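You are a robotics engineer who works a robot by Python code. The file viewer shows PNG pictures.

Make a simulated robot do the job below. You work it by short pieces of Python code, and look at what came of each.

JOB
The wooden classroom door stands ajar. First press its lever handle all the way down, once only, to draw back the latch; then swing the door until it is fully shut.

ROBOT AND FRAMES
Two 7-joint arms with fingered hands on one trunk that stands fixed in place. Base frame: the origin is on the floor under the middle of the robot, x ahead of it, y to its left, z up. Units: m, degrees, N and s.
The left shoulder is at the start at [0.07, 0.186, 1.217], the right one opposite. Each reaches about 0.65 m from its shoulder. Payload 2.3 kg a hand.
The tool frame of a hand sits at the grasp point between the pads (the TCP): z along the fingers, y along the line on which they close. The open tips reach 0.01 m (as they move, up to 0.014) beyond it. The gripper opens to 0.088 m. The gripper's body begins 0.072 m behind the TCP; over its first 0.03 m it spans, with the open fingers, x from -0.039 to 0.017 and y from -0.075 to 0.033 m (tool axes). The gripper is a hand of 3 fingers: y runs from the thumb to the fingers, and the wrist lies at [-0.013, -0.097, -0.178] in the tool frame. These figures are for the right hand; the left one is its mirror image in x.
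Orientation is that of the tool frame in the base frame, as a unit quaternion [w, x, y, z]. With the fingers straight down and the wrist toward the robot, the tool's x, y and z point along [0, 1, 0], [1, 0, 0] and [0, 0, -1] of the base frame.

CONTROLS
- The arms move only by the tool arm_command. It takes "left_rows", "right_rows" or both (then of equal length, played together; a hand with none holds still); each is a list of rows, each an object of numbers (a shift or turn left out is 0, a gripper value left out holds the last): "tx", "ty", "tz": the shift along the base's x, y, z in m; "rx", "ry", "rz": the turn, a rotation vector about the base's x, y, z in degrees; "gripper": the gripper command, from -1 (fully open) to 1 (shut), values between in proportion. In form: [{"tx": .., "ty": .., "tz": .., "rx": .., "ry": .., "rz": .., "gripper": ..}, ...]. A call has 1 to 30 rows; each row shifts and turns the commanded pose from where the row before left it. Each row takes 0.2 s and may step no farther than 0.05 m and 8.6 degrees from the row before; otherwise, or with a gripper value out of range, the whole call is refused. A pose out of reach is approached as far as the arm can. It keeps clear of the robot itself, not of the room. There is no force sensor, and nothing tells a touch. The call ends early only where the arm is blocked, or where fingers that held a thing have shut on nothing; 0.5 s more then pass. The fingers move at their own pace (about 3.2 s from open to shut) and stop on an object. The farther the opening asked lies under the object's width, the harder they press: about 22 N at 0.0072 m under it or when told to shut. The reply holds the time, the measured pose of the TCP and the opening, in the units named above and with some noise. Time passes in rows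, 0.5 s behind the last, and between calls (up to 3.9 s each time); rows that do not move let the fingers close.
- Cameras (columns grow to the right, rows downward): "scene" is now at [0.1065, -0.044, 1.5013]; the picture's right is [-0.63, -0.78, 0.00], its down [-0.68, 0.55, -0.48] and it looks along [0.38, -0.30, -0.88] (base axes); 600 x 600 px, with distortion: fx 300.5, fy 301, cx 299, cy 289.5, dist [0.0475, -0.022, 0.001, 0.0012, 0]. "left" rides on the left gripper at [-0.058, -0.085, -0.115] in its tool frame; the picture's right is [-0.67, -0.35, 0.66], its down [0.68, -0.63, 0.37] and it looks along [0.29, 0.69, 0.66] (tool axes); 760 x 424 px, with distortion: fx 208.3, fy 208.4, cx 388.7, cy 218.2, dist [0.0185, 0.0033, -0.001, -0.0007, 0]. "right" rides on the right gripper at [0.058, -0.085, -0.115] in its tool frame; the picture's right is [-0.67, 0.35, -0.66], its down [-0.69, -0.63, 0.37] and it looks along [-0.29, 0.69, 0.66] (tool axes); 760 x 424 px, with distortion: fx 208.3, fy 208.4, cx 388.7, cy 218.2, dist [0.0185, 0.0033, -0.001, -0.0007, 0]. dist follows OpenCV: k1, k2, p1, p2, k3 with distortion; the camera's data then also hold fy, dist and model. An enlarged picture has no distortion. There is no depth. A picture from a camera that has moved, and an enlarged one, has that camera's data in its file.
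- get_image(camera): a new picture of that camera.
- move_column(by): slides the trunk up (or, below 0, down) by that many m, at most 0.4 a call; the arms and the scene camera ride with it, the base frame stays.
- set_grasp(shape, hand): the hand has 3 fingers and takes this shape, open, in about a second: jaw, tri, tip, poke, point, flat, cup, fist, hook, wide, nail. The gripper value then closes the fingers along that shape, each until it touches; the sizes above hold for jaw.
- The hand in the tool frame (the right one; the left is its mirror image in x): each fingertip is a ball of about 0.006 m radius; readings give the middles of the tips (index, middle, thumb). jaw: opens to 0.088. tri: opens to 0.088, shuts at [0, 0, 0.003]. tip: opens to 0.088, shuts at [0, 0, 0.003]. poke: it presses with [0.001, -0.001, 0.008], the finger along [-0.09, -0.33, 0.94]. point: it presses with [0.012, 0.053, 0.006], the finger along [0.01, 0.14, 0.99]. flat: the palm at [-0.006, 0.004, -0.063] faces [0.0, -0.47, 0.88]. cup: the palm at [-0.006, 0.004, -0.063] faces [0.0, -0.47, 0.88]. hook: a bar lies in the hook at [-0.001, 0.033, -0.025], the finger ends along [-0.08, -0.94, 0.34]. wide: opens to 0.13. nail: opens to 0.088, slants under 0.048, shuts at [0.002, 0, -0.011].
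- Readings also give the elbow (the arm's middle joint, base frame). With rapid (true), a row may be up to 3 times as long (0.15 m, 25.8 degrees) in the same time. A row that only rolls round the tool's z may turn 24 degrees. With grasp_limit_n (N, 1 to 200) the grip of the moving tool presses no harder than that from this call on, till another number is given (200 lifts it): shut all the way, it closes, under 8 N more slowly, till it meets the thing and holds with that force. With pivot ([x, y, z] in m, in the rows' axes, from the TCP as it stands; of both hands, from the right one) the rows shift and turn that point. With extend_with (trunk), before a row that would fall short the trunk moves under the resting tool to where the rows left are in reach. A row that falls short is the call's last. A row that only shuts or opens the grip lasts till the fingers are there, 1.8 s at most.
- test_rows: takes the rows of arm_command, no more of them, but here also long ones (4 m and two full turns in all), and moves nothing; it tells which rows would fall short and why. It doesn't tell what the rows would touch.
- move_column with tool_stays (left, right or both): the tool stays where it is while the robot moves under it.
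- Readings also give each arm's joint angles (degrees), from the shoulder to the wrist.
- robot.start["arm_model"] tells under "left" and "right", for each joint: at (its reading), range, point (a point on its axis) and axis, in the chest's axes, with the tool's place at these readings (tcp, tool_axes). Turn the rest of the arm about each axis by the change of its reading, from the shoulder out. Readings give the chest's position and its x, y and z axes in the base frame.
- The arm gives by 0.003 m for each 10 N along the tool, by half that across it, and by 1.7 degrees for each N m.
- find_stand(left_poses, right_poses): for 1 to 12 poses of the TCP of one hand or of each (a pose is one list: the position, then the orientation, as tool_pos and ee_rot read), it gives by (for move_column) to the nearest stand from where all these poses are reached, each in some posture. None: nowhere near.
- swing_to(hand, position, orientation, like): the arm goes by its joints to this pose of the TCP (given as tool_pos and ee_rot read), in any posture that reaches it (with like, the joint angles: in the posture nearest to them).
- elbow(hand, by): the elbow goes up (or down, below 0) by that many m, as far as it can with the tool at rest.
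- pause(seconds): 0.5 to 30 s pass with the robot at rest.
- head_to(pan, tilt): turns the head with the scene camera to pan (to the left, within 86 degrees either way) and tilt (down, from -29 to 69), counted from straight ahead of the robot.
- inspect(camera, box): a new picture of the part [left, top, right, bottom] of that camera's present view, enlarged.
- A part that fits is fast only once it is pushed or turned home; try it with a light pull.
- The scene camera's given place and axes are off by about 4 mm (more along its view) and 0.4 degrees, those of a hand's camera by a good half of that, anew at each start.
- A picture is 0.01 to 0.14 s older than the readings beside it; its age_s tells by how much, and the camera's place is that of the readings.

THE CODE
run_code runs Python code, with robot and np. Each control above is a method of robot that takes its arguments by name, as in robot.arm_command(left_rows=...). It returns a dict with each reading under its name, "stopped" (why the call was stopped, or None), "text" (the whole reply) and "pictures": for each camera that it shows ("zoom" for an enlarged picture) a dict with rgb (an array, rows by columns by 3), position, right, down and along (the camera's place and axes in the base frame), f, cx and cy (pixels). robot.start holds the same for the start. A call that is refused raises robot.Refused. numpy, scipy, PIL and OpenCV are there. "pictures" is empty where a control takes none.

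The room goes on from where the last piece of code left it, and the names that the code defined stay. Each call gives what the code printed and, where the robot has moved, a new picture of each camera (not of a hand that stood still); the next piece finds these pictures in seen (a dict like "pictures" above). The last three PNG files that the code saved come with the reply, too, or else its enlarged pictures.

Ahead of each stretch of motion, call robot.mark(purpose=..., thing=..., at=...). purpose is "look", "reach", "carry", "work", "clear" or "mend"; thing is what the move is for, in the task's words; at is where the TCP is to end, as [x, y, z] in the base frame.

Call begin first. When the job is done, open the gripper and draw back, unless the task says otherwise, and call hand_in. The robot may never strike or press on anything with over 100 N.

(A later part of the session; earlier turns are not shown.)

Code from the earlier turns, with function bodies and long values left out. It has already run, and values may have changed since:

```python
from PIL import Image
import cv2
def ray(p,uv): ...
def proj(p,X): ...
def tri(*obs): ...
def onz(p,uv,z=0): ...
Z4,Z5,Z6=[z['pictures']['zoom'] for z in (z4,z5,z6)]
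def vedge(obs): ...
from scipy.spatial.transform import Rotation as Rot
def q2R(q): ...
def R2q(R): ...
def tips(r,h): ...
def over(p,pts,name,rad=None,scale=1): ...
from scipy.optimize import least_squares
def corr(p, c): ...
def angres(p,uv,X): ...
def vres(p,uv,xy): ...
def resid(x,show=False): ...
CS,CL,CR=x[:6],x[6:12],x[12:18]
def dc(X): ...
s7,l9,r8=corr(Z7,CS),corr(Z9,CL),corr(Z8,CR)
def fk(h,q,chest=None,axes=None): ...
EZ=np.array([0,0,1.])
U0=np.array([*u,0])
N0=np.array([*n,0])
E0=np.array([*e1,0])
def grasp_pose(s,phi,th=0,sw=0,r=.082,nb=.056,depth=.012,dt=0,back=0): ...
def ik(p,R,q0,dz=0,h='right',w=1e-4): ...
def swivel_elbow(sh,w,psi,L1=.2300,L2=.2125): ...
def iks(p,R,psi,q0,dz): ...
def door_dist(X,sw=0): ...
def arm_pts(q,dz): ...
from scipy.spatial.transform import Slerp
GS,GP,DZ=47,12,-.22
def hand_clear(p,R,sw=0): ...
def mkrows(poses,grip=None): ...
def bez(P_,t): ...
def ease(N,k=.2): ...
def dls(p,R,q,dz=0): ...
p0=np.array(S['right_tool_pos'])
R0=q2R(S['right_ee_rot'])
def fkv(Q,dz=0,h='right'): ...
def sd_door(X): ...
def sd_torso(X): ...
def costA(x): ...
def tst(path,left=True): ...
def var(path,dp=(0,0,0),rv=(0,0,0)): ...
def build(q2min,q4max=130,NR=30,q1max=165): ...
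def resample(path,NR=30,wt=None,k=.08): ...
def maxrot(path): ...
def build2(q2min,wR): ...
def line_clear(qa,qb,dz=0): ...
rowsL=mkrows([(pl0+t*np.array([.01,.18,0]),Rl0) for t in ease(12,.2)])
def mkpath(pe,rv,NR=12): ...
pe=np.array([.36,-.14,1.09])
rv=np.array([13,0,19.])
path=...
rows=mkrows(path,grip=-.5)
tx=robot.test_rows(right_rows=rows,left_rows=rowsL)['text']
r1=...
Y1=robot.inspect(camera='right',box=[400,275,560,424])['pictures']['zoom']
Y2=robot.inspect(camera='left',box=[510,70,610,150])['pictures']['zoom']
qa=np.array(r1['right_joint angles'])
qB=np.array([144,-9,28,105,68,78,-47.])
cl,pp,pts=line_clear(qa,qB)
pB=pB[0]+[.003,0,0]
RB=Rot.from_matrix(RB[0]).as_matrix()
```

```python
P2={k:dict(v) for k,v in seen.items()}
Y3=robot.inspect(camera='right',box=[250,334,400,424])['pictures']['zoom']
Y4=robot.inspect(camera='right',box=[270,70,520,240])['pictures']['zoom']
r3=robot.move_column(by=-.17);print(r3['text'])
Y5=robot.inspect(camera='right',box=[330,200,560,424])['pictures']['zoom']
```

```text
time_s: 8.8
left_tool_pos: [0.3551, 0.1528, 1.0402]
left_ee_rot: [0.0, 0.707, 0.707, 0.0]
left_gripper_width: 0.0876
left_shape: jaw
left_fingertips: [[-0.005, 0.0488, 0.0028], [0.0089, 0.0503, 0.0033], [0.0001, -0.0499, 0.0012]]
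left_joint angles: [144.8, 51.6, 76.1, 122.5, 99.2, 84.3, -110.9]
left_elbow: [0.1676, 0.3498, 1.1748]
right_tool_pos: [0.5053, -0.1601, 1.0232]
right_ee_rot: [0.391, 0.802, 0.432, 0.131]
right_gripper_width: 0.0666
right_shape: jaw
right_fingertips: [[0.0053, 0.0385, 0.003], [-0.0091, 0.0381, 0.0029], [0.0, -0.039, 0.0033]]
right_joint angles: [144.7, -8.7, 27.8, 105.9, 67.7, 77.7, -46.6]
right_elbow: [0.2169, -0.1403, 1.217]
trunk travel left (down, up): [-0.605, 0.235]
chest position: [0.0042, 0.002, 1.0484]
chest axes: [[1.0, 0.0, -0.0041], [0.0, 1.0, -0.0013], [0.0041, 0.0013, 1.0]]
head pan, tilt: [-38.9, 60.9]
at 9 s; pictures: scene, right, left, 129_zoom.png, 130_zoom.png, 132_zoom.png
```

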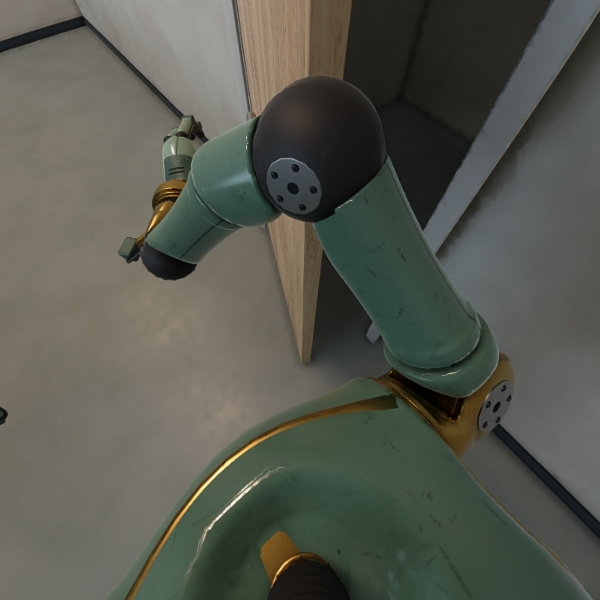

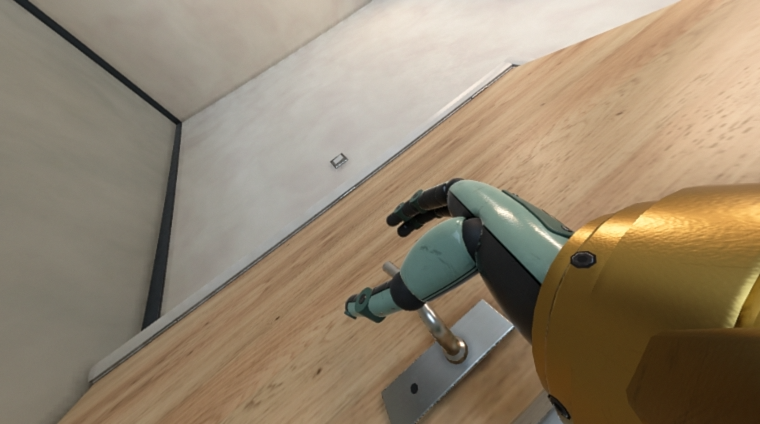

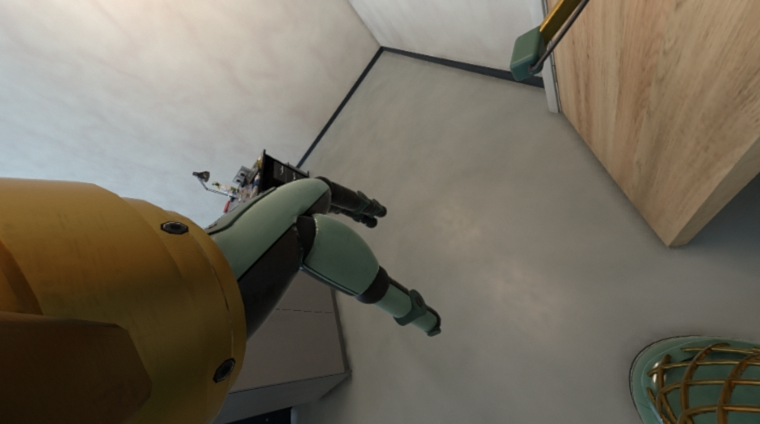

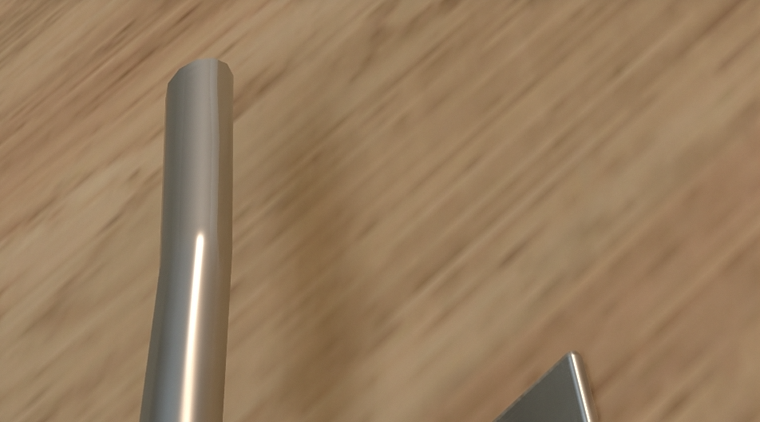

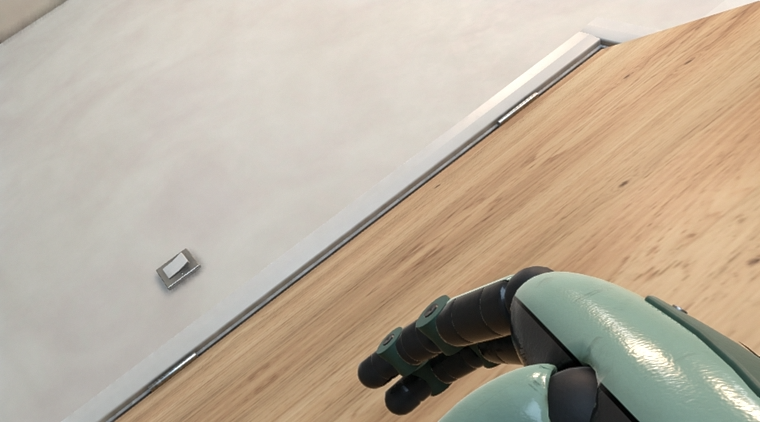

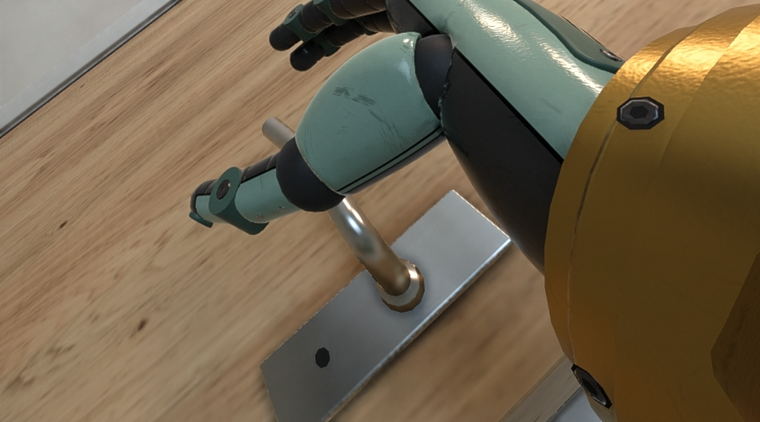

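```python
P3={k:dict(v) for k,v in seen.items()}
y1,y3,y4,y5=[corr(p,CR) for p in (Y1,Y3,Y4,Y5)];y2=corr(Y2,CL)
def show(nm,*obs):
    X,e=tri(*obs);print(nm,X,dc(X),e);return X
show('tip',(y3,(200,76)),(y5,(270,125)))
show('tip all',(y3,(200,76)),(y5,(270,125)),(s7,(95,85)),(l9,(62,144)))
show('plate top far',(y3,(570,354)),(y5,(454,190)),(y1,(491,162)))
show('plate top far all',(y3,(570,354)),(y5,(454,190)),(y1,(491,162)),(s7,(306,131)),(l9,(275,62)))
show('key',(y1,(273,209)),(y5,(322,357)),(s7,(325,447)),(l9,(299,304)))
show('rose',(y1,(357,180)),(y5,(397,281)),(s7,(300,335)),(l9,(278,228)))
show('bend',(y1,(313,65)),(y5,(356,231)),(s7,(148,356)),(l9,(138,287)),(r8,(386,75)))
show('pl top near',(y1,(477,202)),(y5,(510,241)),(s7,(342,238)),(l9,(338,124)))
show('pl bot near',(y1,(203,237)),(s7,(346,558)),(l9,(327,375)))
show('pl bot far',(y1,(254,203)),(y5,(261,367)),(l9,(280,320)))
show('latch TL',(y1,(253,352)),(s7,(452,539)),(l9,(494,333)),(r8,(250,344)))
for uv in [(200,76),(199,150),(196,255),(189,335),(181,420)]: print(dc(onz(y3,uv,1.018)))
print('width',np.linalg.norm(onz(y3,(164,150),1.018)-onz(y3,(233,150),1.018)))
s5=corr(Z5,CS)
print('hinge',vedge([(s5,(133,55)),(s5,(143,130)),(l9,(60,268)),(l9,(70,302)),(y2,(372,130)),(y2,(383,196)),(y4,(502,121)),(y4,(536,95)),(y4,(194,355)),(y4,(155,386))]))
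print(onz(y2,(410,320),.008),onz(y2,(394,327),0),onz(y2,(353,316),0))
show('frame foot',(y2,(394,327)),(s7,(148,479)),(l9,(85,369)))
show('door foot',(y2,(411,320)),(s7,(166,478)),(l9,(96,366)),(corr(P3['right'],CR),(91,384)))
show('frame top',(y4,(581,32)),(corr(P3['right'],CR),(507,61)))
show('switch',(y4,(177,268)),(corr(P3['right'],CR),(339,160)))
sc3=corr(P3['scene'],CS)
print('skirting',[onz(y2,uv) for uv in [(0,100),(327,203)]],[onz(sc3,uv) for uv in [(494,435),(598,537)]])
```

```text
tip [ 0.57   -0.2979  1.0173] [0.1823 0.0499 1.0173] [0.0007 0.0007]
tip all [ 0.5676 -0.2946  1.0175] [0.1787 0.0518 1.0175] [0.0023 0.0001 0.0009 0.0015]
plate top far [ 0.4562 -0.2908  1.0769] [0.0759 0.0086 1.0769] [0.007  0.0019 0.0086]
plate top far all [ 0.4576 -0.2949  1.0774] [0.0789 0.0055 1.0774] [0.0047 0.0021 0.0109 0.0025 0.0025]
key [ 0.441  -0.2855  0.9662] [0.0599 0.007  0.9662] [0.002  0.0009 0.0006 0.0008]
rose [ 0.4431 -0.28    1.0207] [0.0595 0.013  1.0207] [0.0016 0.0003 0.0009 0.0007]
bend [ 0.4664 -0.2414  1.0206] [0.0645 0.0577 1.0206] [0.0012 0.0005 0.0009 0.0009 0.0006]
pl top near [ 0.4229 -0.2798  1.0778] [0.0411 0.0047 1.0778] [0.0016 0.0004 0.0011 0.0004]
pl bot near [ 0.4245 -0.2807  0.9285] [0.0429 0.0045 0.9285] [0.0013 0.0005 0.0011]
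pl bot far [ 0.4571 -0.2935  0.9336] [0.0779 0.0065 0.9336] [0.0015 0.0008 0.001 ]
latch TL [ 0.3683 -0.275   1.0069] [-0.0106 -0.0139  1.0069] [0.001  0.0006 0.0005 0.0004]
[0.1817 0.0511 1.018 ]
[0.1597 0.05   1.018 ]
[0.1329 0.049  1.018 ]
[0.1152 0.0498 1.018 ]
[0.0987 0.0507 1.018 ]
width 0.02571137880147517
hinge (array([ 1.0796, -0.5814]), array([ 0.0006, -0.0009,  0.0015, -0.001 , -0.0008, -0.0012,  0.0013,
        0.0013, -0.0011,  0.0002]))
[ 1.0868 -0.5914  0.008 ] [ 1.0988 -0.5827  0.    ] [ 1.1462 -0.5781  0.    ]
frame foot [ 1.0934 -0.5761  0.0156] [0.774  0.0163 0.0156] [0.0037 0.0022 0.0024]
door foot [ 1.0858 -0.5893  0.0155] [0.7727 0.0011 0.0155] [0.0039 0.0013 0.0009 0.0041]
frame top [ 1.06   -0.5232  1.9098] [0.7215 0.0503 1.9098] [0.0034 0.0034]
switch [ 1.4513 -0.6773  1.1469] [1.1414 0.0742 1.1469] [0.0008 0.0008]
skirting [array([ 1.8916, -0.6915,  0.    ]), array([ 1.2916, -0.6884,  0.    ])] [array([-0.2974, -0.6837,  0.    ]), array([-0.7044, -0.6896,  0.    ])]
at 9 s; pictures: none, as the robot has not moved
```

```python
PIV=dict(u=.0595,z=1.0205);HG=np.array([1.088,-0.585,0])
GK=dict(r=.083,nb=.056,depth=.018,dt=.002)
def dw(a,b,z): return E0+U0*a+N0*b+EZ*z
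LEV=np.r_[np.linspace(dw(.0595,.005,1.0205),dw(.062,.0577,1.0205),12),np.linspace(dw(.062,.0577,1.0205),dw(.125,.058,1.025),14),np.linspace(dw(.125,.058,1.025),dw(.18,.051,1.0175),12)]
FING=np.r_[np.linspace([.005,.0385,.003],[.01,.032,-.065],10),np.linspace([-.009,.038,.003],[-.015,.032,-.065],10),np.linspace([0,-.039,.003],[0,-.04,-.085],12),[[-.024,.02,-.08],[-.03,-.02,-.1],[-.03,-.06,-.12]]]
def lev_clear(p,R): return np.linalg.norm((p+FING@R.T)[:,None]-LEV[None],axis=2).min()-.009-.007
def cur(r,h='right'): return np.array(r[h+'_tool_pos']),q2R(r[h+'_ee_rot'])
pc,Rc=cur(r3)
pg,Rg=grasp_pose(GS,GP,**GK)
sl=Slerp([0,1],Rot.from_matrix([Rc,Rg]))
pathB=[(bez([pc,pc+U0*.02-N0*.025,pg-Rg[:,2]*.05,pg],t),sl(min(1,t/.9)).as_matrix()) for t in ease(12,.25)]
q=np.array(r3['right_joint angles'])
for p,R in pathB:
    q=dls(p,R,q,-.17);print(dc(p).round(3),round(hand_clear(p,R),3),round(lev_clear(p,R),3),q.round(0))
print(maxrot(pathB))
later=[grasp_pose(GS,GP,th,sw,**GK) for th,sw in [(15,0),(30,0),(45,0),(45,8),(45,16),(45,25),(20,25),(0,25)]]
print(robot.test_rows(right_rows=mkrows(pathB+later))['text'])
for tm in (30,60):
    later=[grasp_pose(GS,GP,th,sw,**GK) for th,sw in [(15,0),(tm*.6,0),(tm,0),(tm,8),(tm,16),(tm,25),(20,25),(0,25)]]
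    print(robot.test_rows(right_rows=mkrows(pathB+later))['text'])
```

```text
[0.066 0.148 1.023] 0.12 0.068 [144.  -9.  28. 104.  68.  77. -48.]
[0.067 0.146 1.023] 0.118 0.066 [143.  -9.  27. 104.  68.  78. -47.]
[0.07  0.142 1.023] 0.112 0.062 [142. -11.  26. 103.  68.  80. -45.]
[0.077 0.134 1.023] 0.102 0.054 [139. -13.  24. 100.  68.  84. -43.]
[0.085 0.123 1.024] 0.089 0.044 [135. -14.  20.  97.  68.  88. -40.]
[0.095 0.111 1.024] 0.076 0.035 [131. -16.  17.  92.  69.  92. -38.]
[0.105 0.099 1.024] 0.063 0.026 [126. -16.  13.  87.  69.  95. -37.]
[0.115 0.086 1.024] 0.05 0.02 [120. -16.   9.  80.  69.  98. -37.]
[0.126 0.074 1.024] 0.037 0.018 [114. -15.   6.  72.  69. 101. -37.]
[0.138 0.062 1.023] 0.025 0.019 [107. -14.   2.  60.  68. 103. -39.]
[0.148 0.052 1.021] 0.016 0.018 [101. -12.  -0.  51.  67. 103. -41.]
[0.154 0.046 1.02 ] 0.01 0.017 [100. -11.  -1.  49.  67. 102. -42.]
[0.156 0.044 1.02 ] 0.008 0.015 [100. -11.  -1.  49.  66. 101. -42.]
6.006339621960128
every row is in reach
right fingertips at the last pose, as now bent (base frame): [[0.476, -0.557, 1.057], [0.466, -0.567, 1.055], [0.473, -0.544, 0.98]]
every row is in reach
right fingertips at the last pose, as now bent (base frame): [[0.476, -0.557, 1.057], [0.466, -0.567, 1.055], [0.473, -0.544, 0.98]]
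every row is in reach
right fingertips at the last pose, as now bent (base frame): [[0.476, -0.556, 1.057], [0.466, -0.566, 1.055], [0.473, -0.544, 0.98]]
at 9 s; pictures: scene
```

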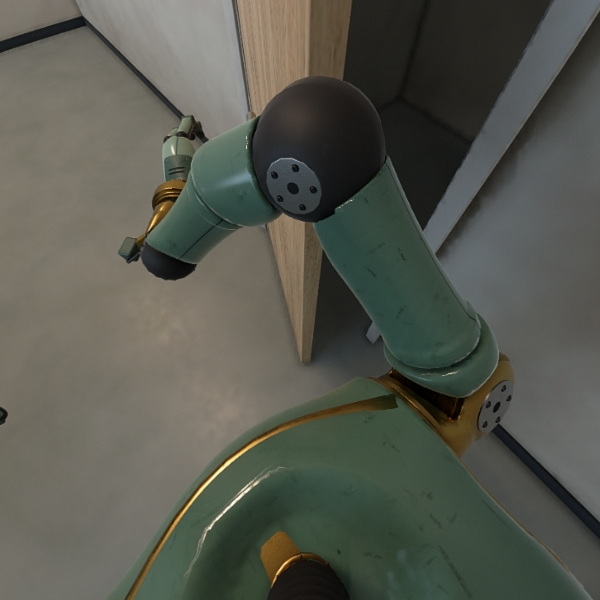

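```python
robot.mark(purpose='reach',thing='lever handle',at=[*map(float,pg)])
r4=robot.arm_command(right_rows=mkrows(pathB));print(r4['text'])
p,R=cur(r4);print(p-pg,Rot.from_matrix(R@Rg.T).as_rotvec(degrees=True))
Y6=robot.inspect(camera='right',box=[290,170,540,400])['pictures']['zoom']
Y7=robot.inspect(camera='scene',box=[200,80,360,240])['pictures']['zoom']
over(corr(Y6,CR),LEV[[0,11,18,25,29,37]],'a.png',.009);over(corr(Y7,CS),LEV[[0,11,18,25,29,37]],'b.png',.009)
```

```text
time_s: 11.7
left_tool_pos: [0.3546, 0.153, 1.0391]
left_ee_rot: [0.0, 0.707, 0.707, 0.0]
left_gripper_width: 0.0876
left_shape: jaw
left_fingertips: [[-0.005, 0.0488, 0.0028], [0.0089, 0.0503, 0.0033], [0.0001, -0.0499, 0.0012]]
left_joint angles: [144.9, 52.0, 76.0, 122.8, 99.2, 84.4, -111.0]
left_elbow: [0.1666, 0.3511, 1.1723]
right_tool_pos: [0.5442, -0.2926, 1.0189]
right_ee_rot: [0.63, 0.75, 0.089, 0.182]
right_gripper_width: 0.0666
right_shape: jaw
right_fingertips: [[0.0053, 0.0385, 0.003], [-0.0091, 0.0381, 0.0029], [0.0, -0.039, 0.0033]]
right_joint angles: [101.5, -9.4, 2.2, 51.9, 63.7, 103.6, -40.3]
right_elbow: [0.2954, -0.1486, 1.0705]
right joints allow a turn about the tool's z of: [10.0, -100.0]
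trunk travel left (down, up): [-0.605, 0.235]
chest position: [0.0057, 0.0019, 1.0476]
chest axes: [[1.0, 0.0, -0.005], [0.0, 1.0, -0.001], [0.005, 0.001, 1.0]]
head pan, tilt: [-38.9, 60.9]
[ 0.0008 -0.0005 -0.001 ] [ 0.1183 -0.4979 -0.0706]
a.png 557.0 266.1
a.png 608.9 221.3
a.png 505.5 188.5
a.png 402.8 156.0
a.png 360.4 153.3
a.png 259.9 146.7
b.png 350.3 275.8
b.png 224.4 292.4
b.png 211.3 243.5
b.png 196.8 189.4
b.png 196.1 172.4
b.png 194.3 130.2
at 12 s; pictures: scene, right, a.png, b.png
```

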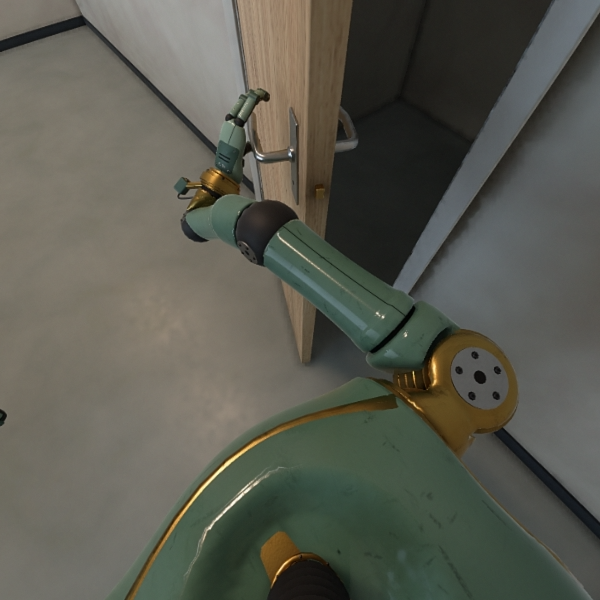

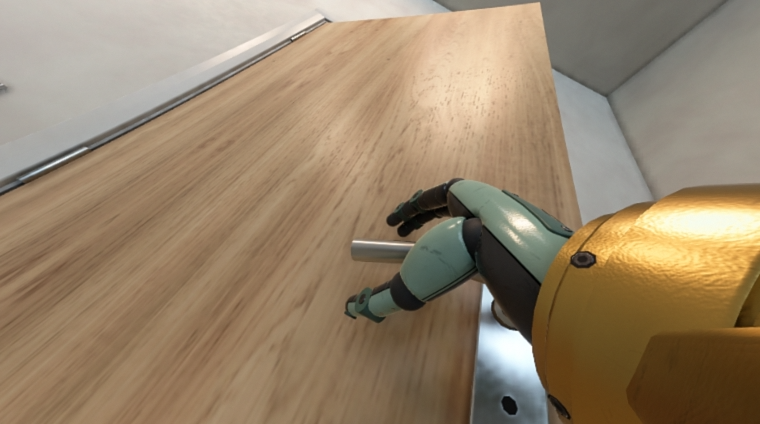

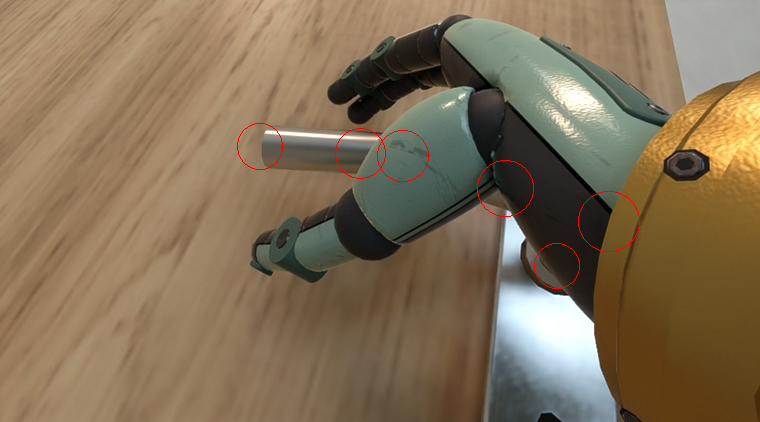

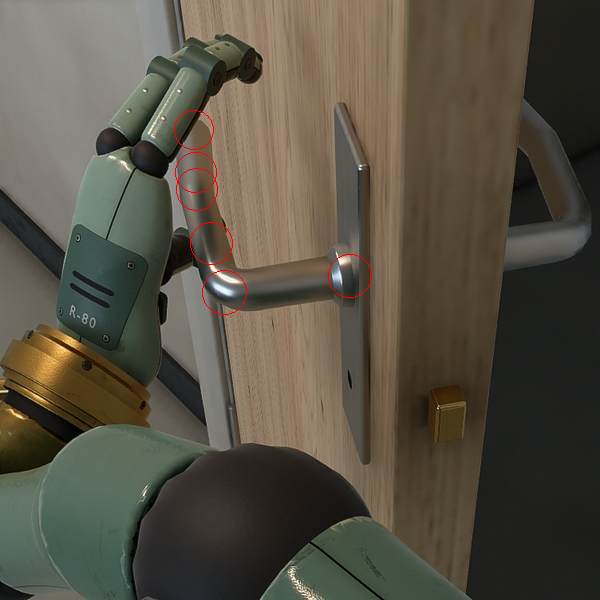

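```python
r5=robot.arm_command(right_rows=[{'gripper':1.0}]);
def brief(r,pt=None,Rt=None):
    print('t',r['time_s'],'stopped',r['stopped'],'w',r['right_gripper_width'],'tips',r['right_fingertips']);print('q',r['right_joint angles'],'chest',r['chest position'])
    p,R=cur(r);print('pos',p)
    if pt is not None: print('err',(p-pt),'tool',Rt.T@(p-pt),'rot',Rot.from_matrix(R@Rt.T).as_rotvec(degrees=True).round(2),'tool',(Rt.T@Rot.from_matrix(R@Rt.T).as_rotvec(degrees=True)).round(2))
brief(r5,pg,Rg)
Y8=robot.inspect(camera='right',box=[290,170,540,400])['pictures']['zoom']
rr=robot.inspect(camera='scene',box=[210,80,370,240]);Y9=rr['pictures']['zoom'];print(rr['text'])
```

```text
t 15.5 stopped None w 0.0 tips [[0.0049, -0.0026, 0.002], [-0.008, 0.0024, 0.0026], [-0.0019, -0.0006, 0.0007]]
q [102.2, -9.4, 2.3, 53.2, 63.9, 103.9, -39.7] chest [0.0058, 0.002, 1.0476]
pos [ 0.5431 -0.2929  1.0192]
err [-0.0003 -0.0008 -0.0007] tool [-0.0007 -0.0005  0.0007] rot [ 0.1  -0.33 -0.22] tool [-0.06 -0.16  0.37]
3.76 times; it has an f, cx and cy of its own
at 16 s; pictures: scene, right, 143_zoom.png, 144_zoom.png
```

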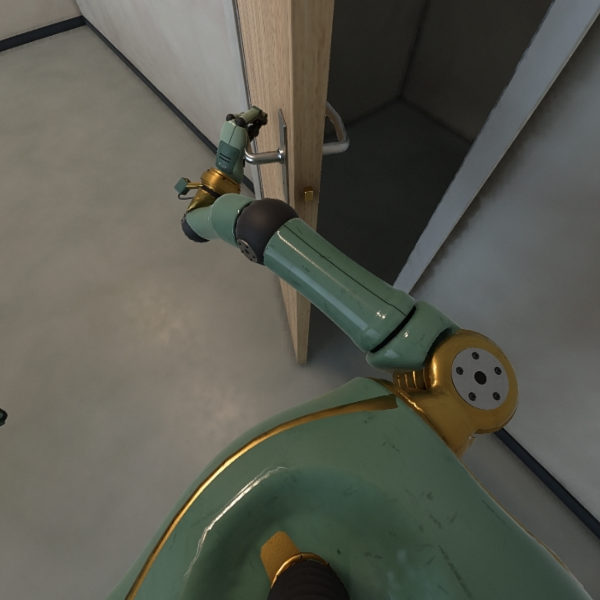

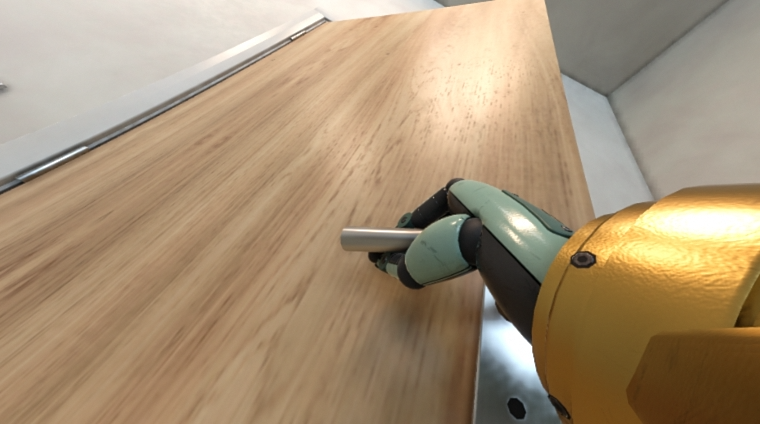

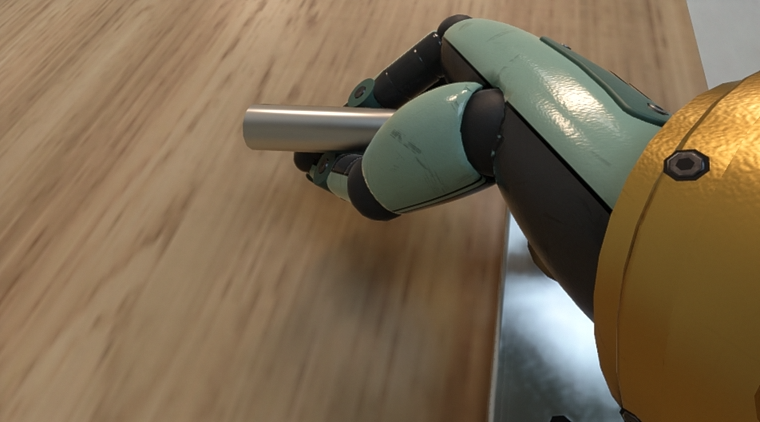

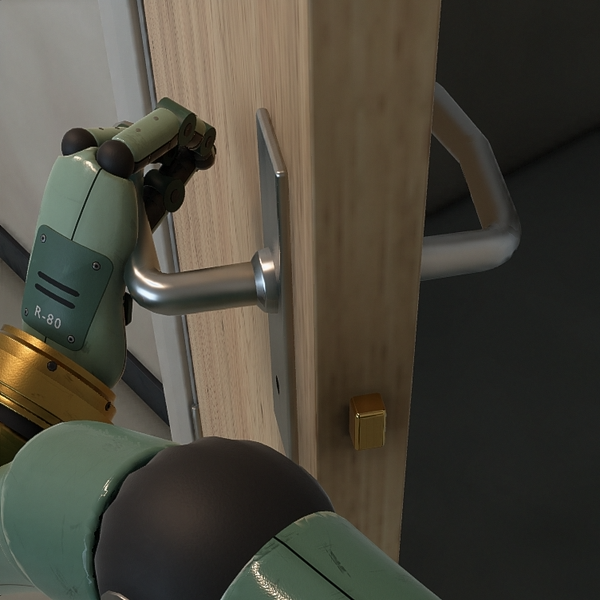

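```python
def place(X,th=0,sw=0):
    X=np.atleast_2d(X);piv=dw(PIV['u'],0,PIV['z'])
    X=piv+(X-piv)@Rot.from_rotvec(N0*np.radians(th)).as_matrix().T
    return HG+(X-HG)@Rot.from_rotvec(EZ*np.radians(sw)).as_matrix().T
def onplane(p,uv,nn,sw=0):
    o,v=ray(p,uv);X0=place(dw(0,nn,0),0,sw)[0];N=Rot.from_rotvec(EZ*np.radians(sw)).apply(N0)
    X=o+v*((X0-o)@N)/(v@N)
    return dc(HG+Rot.from_rotvec(-EZ*np.radians(sw)).apply(X-HG))
y6,y7,y8,y9=corr(Y6,CR),corr(Y7,CS),corr(Y8,CR),corr(Y9,CS)
def sw_from_edge(p,uv,a=0,b=0):
    from scipy.optimize import brentq
    return brentq(lambda s:vres(p,uv,place(dw(a,b,0),0,s)[0][:2])[0],-10,30)
print('before',sw_from_edge(y7,(403,200)),sw_from_edge(y7,(500,300),0,-.039),'after',sw_from_edge(y9,(313,200)),sw_from_edge(y9,(419,300),0,-.039))
print('latch',dc(onz(y7,(438,408),1.007)),dc(onz(y9,(358,416),1.007)))
print('tip before',onplane(y6,(263,147),.051))
for sw in (-1,-1.2,-1.4): print(sw,'tip after',onplane(y8,(245,127),.051,sw))
p,R=cur(r5);print(((place(LEV[[11,16,20,25,29,37]],0,-1.2)-p)@R).round(3))
print('far lever',[onz(y9,uv,1.021) for uv in [(503,243),(475,158)]],onplane(y9,(503,243),-.097,-1.2),onplane(y9,(475,158),-.097,-1.2))
Ya=robot.inspect(camera='scene',box=[260,125,360,225])['pictures']['zoom']
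```

```text
before 0.043029341725601425 0.026167791444169013 after -1.3099959625414292 -1.2829939549749523
latch [-0.0093 -0.0146  1.007 ] [-0.0095  0.0032  1.007 ]
tip before [0.1787 0.051  1.0177]
-1 tip after [0.1816 0.051  1.0176]
-1.2 tip after [0.1802 0.051  1.0167]
-1.4 tip after [0.1787 0.051  1.0157]
[[-0.042 -0.004 -0.087]
 [-0.029 -0.003 -0.073]
 [-0.016 -0.002 -0.059]
 [ 0.001 -0.    -0.041]
 [ 0.009 -0.002 -0.029]
 [ 0.032 -0.006  0.005]]
far lever [array([ 0.4055, -0.3626,  1.021 ]), array([ 0.4568, -0.3928,  1.021 ])] [ 0.0724 -0.097   1.0129] [ 0.1201 -0.097   1.0217]
at 16 s; pictures: 146_zoom.png
```

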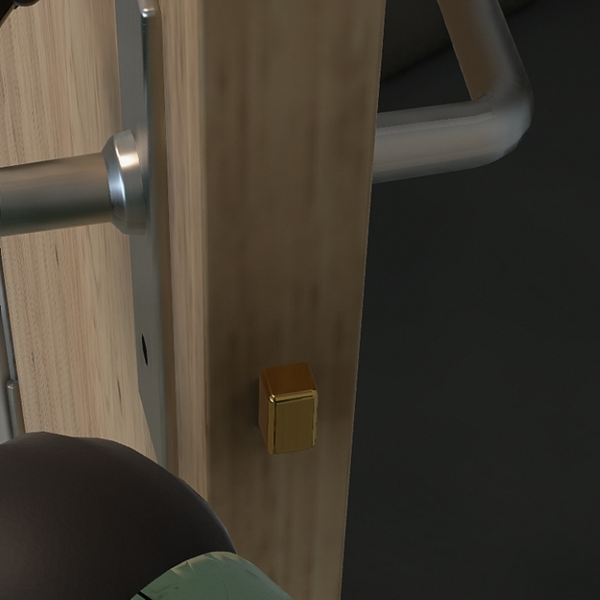

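```python
SW0=-1.3
def rot_all(th,sw): return Rot.from_rotvec(EZ*np.radians(sw)).as_matrix()@Rot.from_rotvec(N0*np.radians(th)).as_matrix()
pG0=HG+rot_all(0,-SW0)@(pg-HG);RG0=rot_all(0,-SW0)@Rg
def hand(th,sw): return place(pG0,th,sw)[0],rot_all(th,sw)@RG0
pathC=[hand(28*t,SW0) for t in ease(7,.2)]
print(robot.test_rows(right_rows=mkrows(pathC+[hand(55,SW0),hand(55,8),hand(55,16),hand(55,26),hand(25,26),hand(0,26)]))['text'])
robot.mark(purpose='work',thing='lever handle',at=[*map(float,hand(45,SW0)[0])])
r6=robot.arm_command(right_rows=mkrows(pathC));CMD=pathC[-1];brief(r6,*CMD)
Yb=robot.inspect(camera='right',box=[290,170,540,400])['pictures']['zoom']
Yc=robot.inspect(camera='scene',box=[210,80,370,240])['pictures']['zoom']
Yd=robot.inspect(camera='scene',box=[260,125,360,225])['pictures']['zoom']
```

```text
every row is in reach
right fingertips at the last pose, as now bent (base frame): [[0.474, -0.571, 1.017], [0.466, -0.583, 1.019], [0.468, -0.576, 1.018]]
t 16.2 stopped stopped in row 2 (right hand): the held thing left the tool; the commanded pose is now the measured one w 0.0 tips [[0.0074, 0.0009, 0.0033], [-0.0103, 0.0018, 0.0035], [-0.0025, -0.0048, 0.0002]]
q [103.4, -9.4, 3.4, 55.3, 64.5, 102.5, -41.3] chest [0.0036, 0.0009, 1.0475]
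pos [ 0.5423 -0.2917  1.0135]
err [ 0.0091 -0.0047  0.0383] tool [-0.0002  0.0378 -0.012 ] rot [-10.88 -22.28  -0.26] tool [-18.06   4.93  16.25]
at 16 s; pictures: scene, right, 149_zoom.png, 150_zoom.png, 151_zoom.png
```

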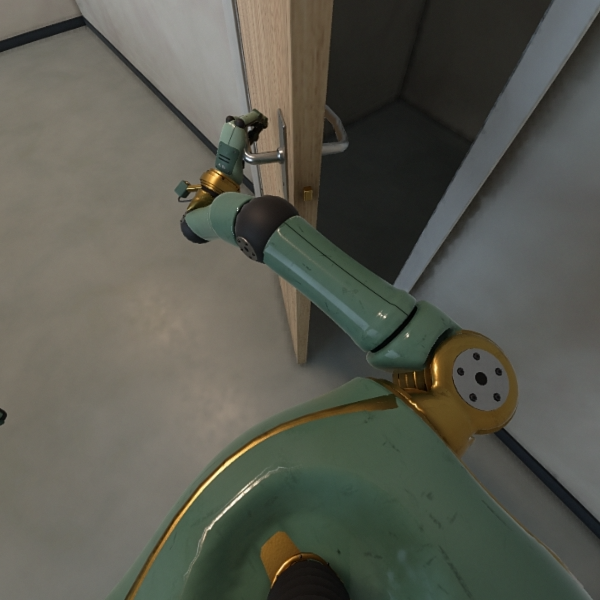

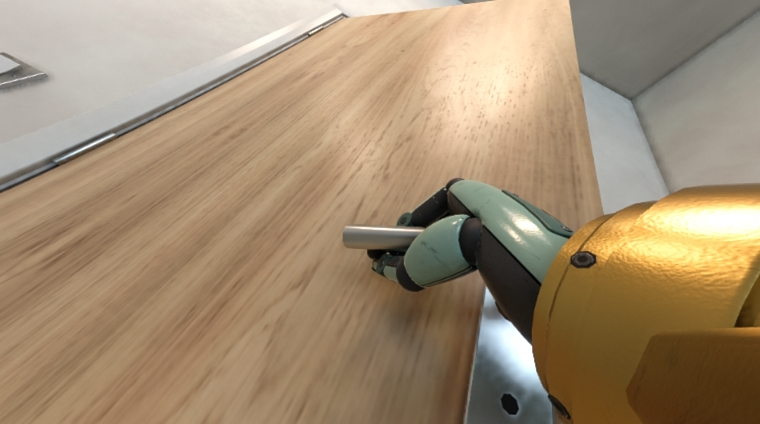

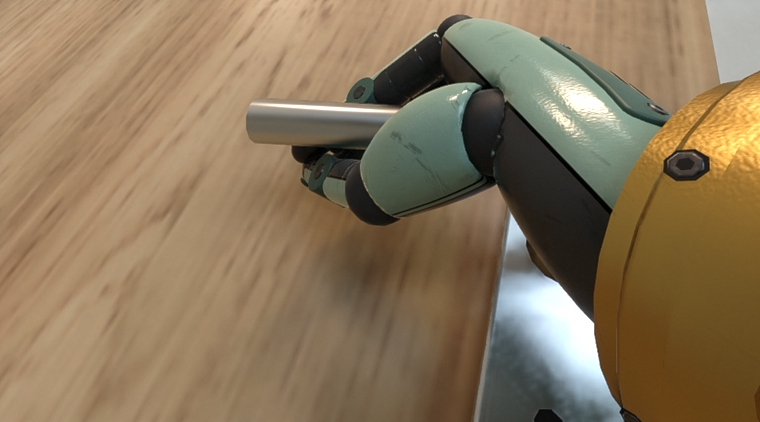

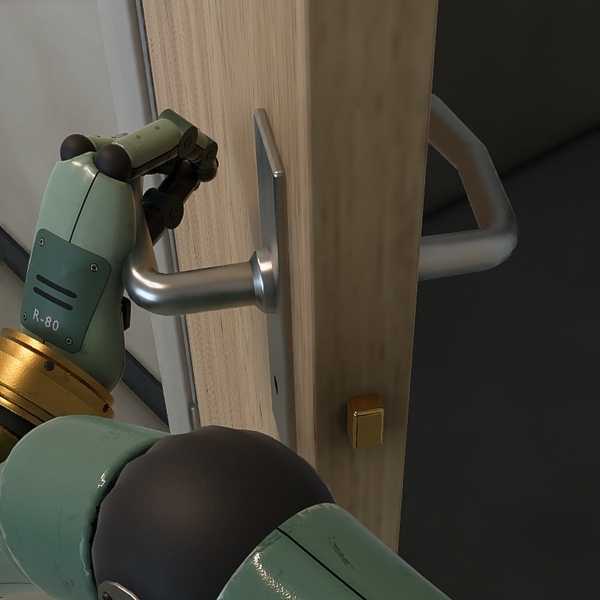

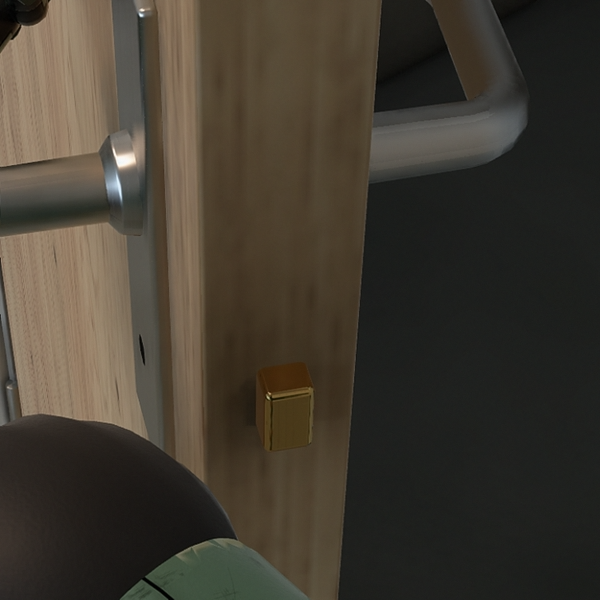

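```python
p,R=cur(r6)
pathC=[(p,R)]+[hand(3.2+(28-3.2)*t,SW0) for t in ease(6,.2)[1:]]
r7=robot.arm_command(right_rows=mkrows(pathC));CMD=pathC[-1];brief(r7,*CMD)
Yb=robot.inspect(camera='right',box=[290,170,540,400])['pictures']['zoom']
Yc=robot.inspect(camera='scene',box=[210,80,370,240])['pictures']['zoom']
Yd=robot.inspect(camera='scene',box=[260,125,360,225])['pictures']['zoom']
```

```text
t 18.1 stopped None w 0.0 tips [[0.0068, 0.0003, 0.0031], [-0.0087, 0.0013, 0.0034], [-0.0008, -0.0045, 0.0015]]
q [114.0, -6.9, 11.5, 70.6, 70.6, 92.7, -53.9] chest [0.0049, 0.0019, 1.0468]
pos [ 0.5338 -0.2874  0.9754]
err [ 0.0006 -0.0004  0.0002] tool [0.0004 0.0005 0.0004] rot [0.51 0.07 0.02] tool [0.49 0.15 0.06]
at 18 s; pictures: scene, right, 154_zoom.png, 155_zoom.png, 156_zoom.png
```

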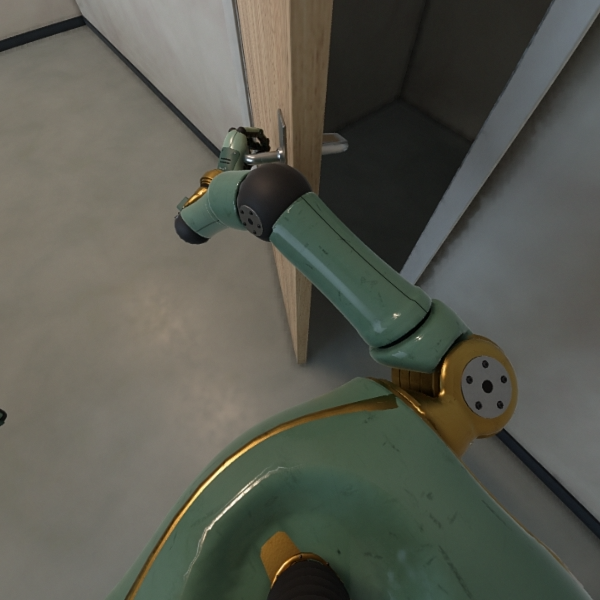

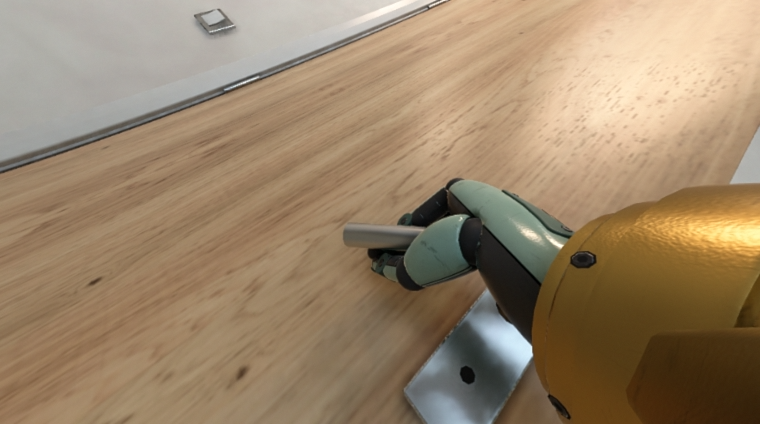

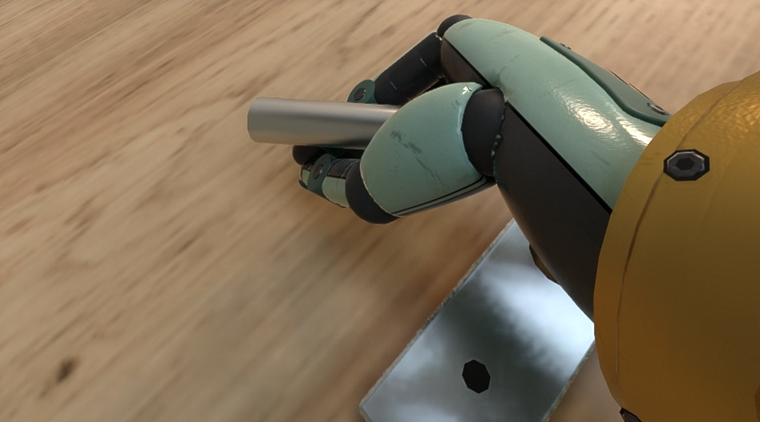

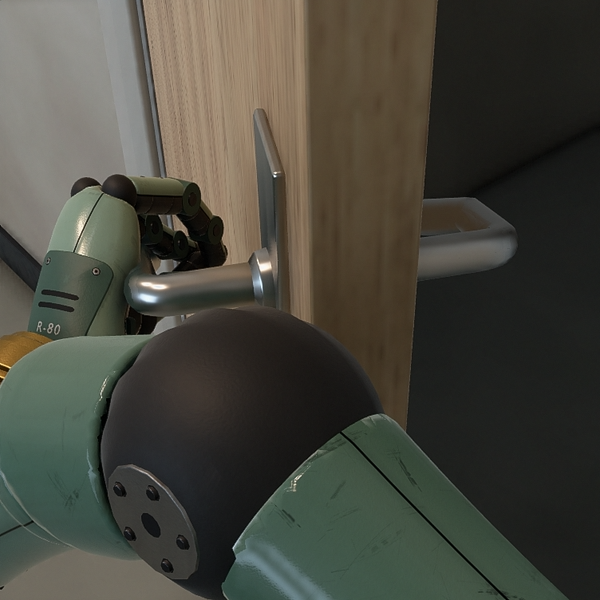

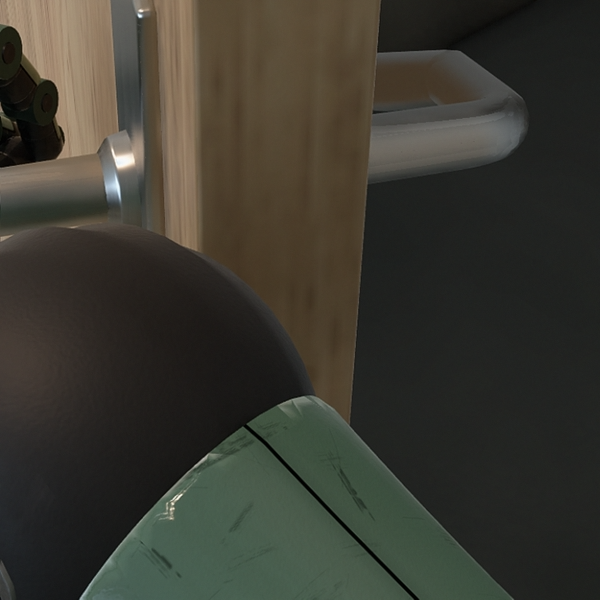

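```python
import os,glob
print(sorted(glob.glob('1[45]*'))) 
A=np.array(Image.open('146_zoom.png').convert('RGB'));B=np.array(Image.open('151_zoom.png').convert('RGB'))
crop=lambda I:cv2.resize(I[345:470,240:335],None,fx=5,fy=5,interpolation=cv2.INTER_CUBIC)
Image.fromarray(np.clip(np.hstack([crop(A),crop(B)])*1.8,0,255).astype('uint8')).save('a.png')
def lever_fit(p,uv,sw0=SW0):
    f=lambda x:proj(corr(p,CR),place(dw(.1787,.051,1.0177),x[0],x[1]))[0]-uv
    return least_squares(f,[20,sw0]).x
print(lever_fit(Y6,(263,147)),lever_fit(Y8,(245,127)),lever_fit(Yb,(249,119)))
```

```text
[]
Traceback (most recent call last):
  File "code31", line 4, in <module>
    A=np.array(Image.open('146_zoom.png').convert('RGB'));B=np.array(Image.open('151_zoom.png').convert('RGB'))
               ~~~~~~~~~~^^^^^^^^^^^^^^^^
FileNotFoundError: [Errno 2] No such file or directory: '146_zoom.png'
at 18 s; pictures: none, as the robot has not moved
```

```python
def lever_fit(p,uv,sw0=SW0):
    f=lambda x:proj(corr(p,CR),place(dw(.1787,.051,1.0177),x[0],x[1]))[0]-uv
    return least_squares(f,[20,sw0]).x
print(lever_fit(Y6,(263,147)),lever_fit(Y8,(245,127)),lever_fit(Yb,(249,119)))
def lever_edges(p,cols=(275,310,340)):
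    I=cv2.GaussianBlur(p['rgb'],(0,0),1).astype(float)
    sat=(I[...,0]-I[...,2])/(I.sum(2)+1)
    out=[]
    for c in cols:
        s=sat[60:170,c-4:c+5].mean(1);g=np.diff(s)
        out.append(60+int(np.argmin(g[:60])))
    return out
print(lever_edges(Y8),lever_edges(Yb))
yc=corr(Yc,CS);print(sw_from_edge(yc,(309,200)),sw_from_edge(yc,(416,300),0,-.039))
```

```text
[-0.0008 -0.0062] [ 1.014  -1.4155] [26.5329 -1.3699]
[108, 110, 111] [98, 100, 101]
-1.3811128087606617 -1.3434043101851747
at 18 s; pictures: none, as the robot has not moved
```

```python
TH=28
for tgt in (36,44,52):
    pathC=[hand(TH+(tgt-TH)*t,SW0) for t in (0,.5,1)]
    r8=robot.arm_command(right_rows=mkrows(pathC));CMD=pathC[-1];TH=tgt;print(tgt);brief(r8,*CMD)
    Ye=robot.inspect(camera='right',box=[290,170,540,400])['pictures']['zoom']
    ed=lever_edges(Ye);ey=(CMD[1].T@(cur(r8)[0]-CMD[0]))[1];print(ed,ey)
    if r8['stopped'] or abs(np.median(np.array(ed)-[98,100,101]))>=3 or ey>.002: break
Yf=robot.inspect(camera='scene',box=[210,80,370,240])['pictures']['zoom']
```

```text
36
t 18.8 stopped None w 0.0 tips [[0.0063, 0.0013, 0.003], [-0.0087, 0.0013, 0.0034], [-0.0008, -0.0045, 0.0015]]
q [116.9, -5.5, 14.1, 74.1, 73.0, 90.0, -59.1] chest [0.0053, 0.0021, 1.0468]
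pos [ 0.5253 -0.2838  0.9651]
err [-0.0015  0.0001  0.0012] tool [-0.0016  0.0002 -0.001 ] rot [ 0.35  0.1  -0.13] tool [0.38 0.   0.05]
[93, 96, 98] 0.00023103105621844478
at 19 s; pictures: scene, right, 159_zoom.png, 160_zoom.png
```

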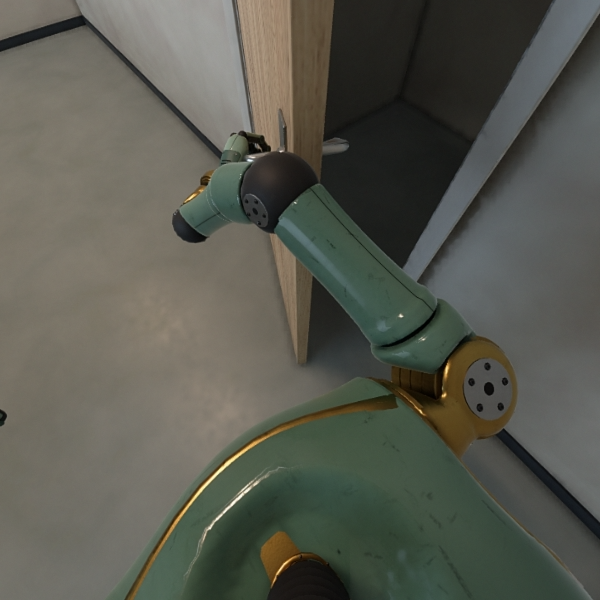

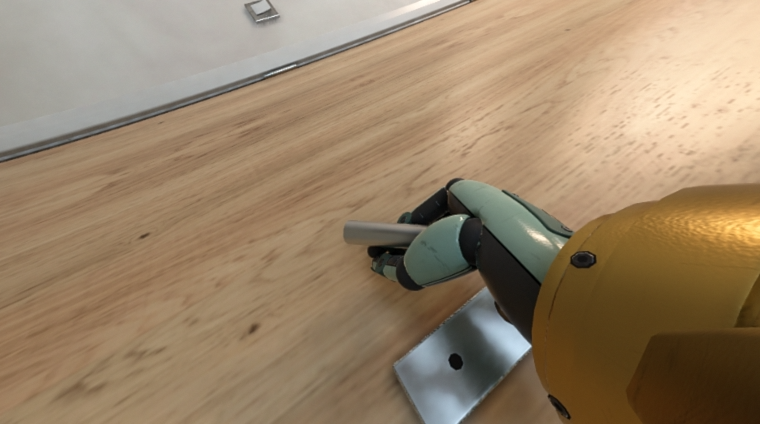

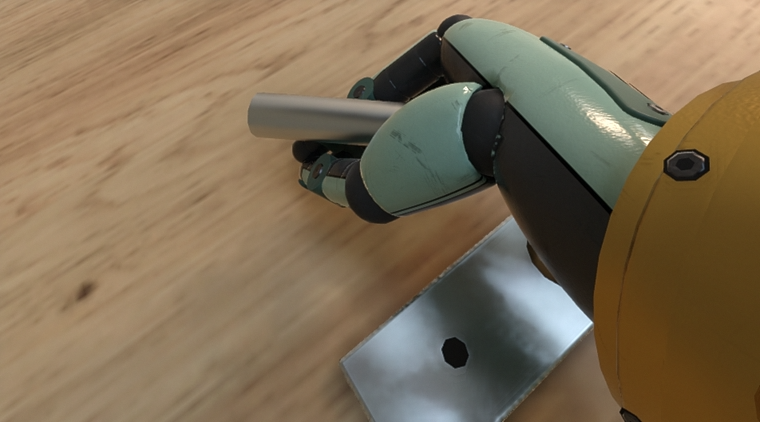

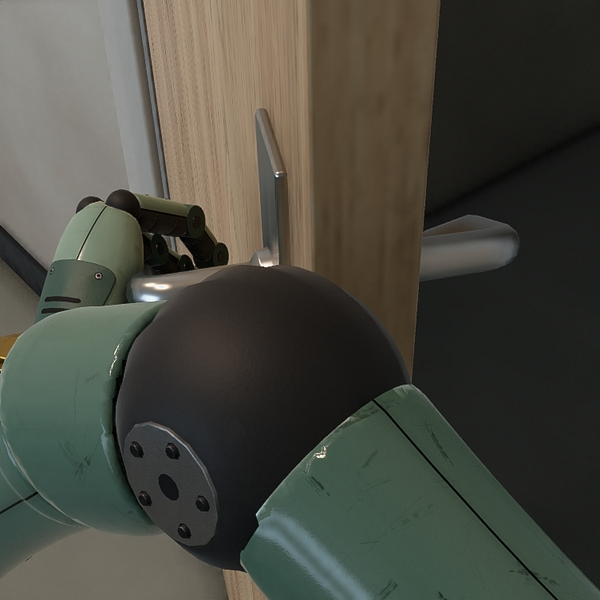

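```python
print(lever_fit(Ye,(249,113.5)))
tgt=40
pathC=[hand(TH+(tgt-TH)*t,SW0) for t in (0,.5,1)]
r9=robot.arm_command(right_rows=mkrows(pathC));CMD=pathC[-1];TH=tgt;brief(r9,*CMD)
Yg=robot.inspect(camera='right',box=[290,170,540,400])['pictures']['zoom'];print(lever_edges(Yg))
Yh=robot.inspect(camera='scene',box=[210,80,370,240])['pictures']['zoom']
```

```text
[33.8993 -1.3743]
t 19.5 stopped None w 0.0 tips [[0.0063, 0.0013, 0.003], [-0.0087, 0.0013, 0.0034], [-0.0008, -0.0045, 0.0015]]
q [117.6, -4.9, 15.4, 74.4, 74.5, 88.9, -62.6] chest [0.0048, 0.0018, 1.0468]
pos [ 0.5226 -0.2829  0.9612]
err [-0.0005 -0.0008  0.0025] tool [-0.0015  0.002  -0.0009] rot [ 0.26 -0.02 -0.34] tool [ 0.32 -0.12  0.25]
[93, 95, 97]
at 20 s; pictures: scene, right, 163_zoom.png, 164_zoom.png
```

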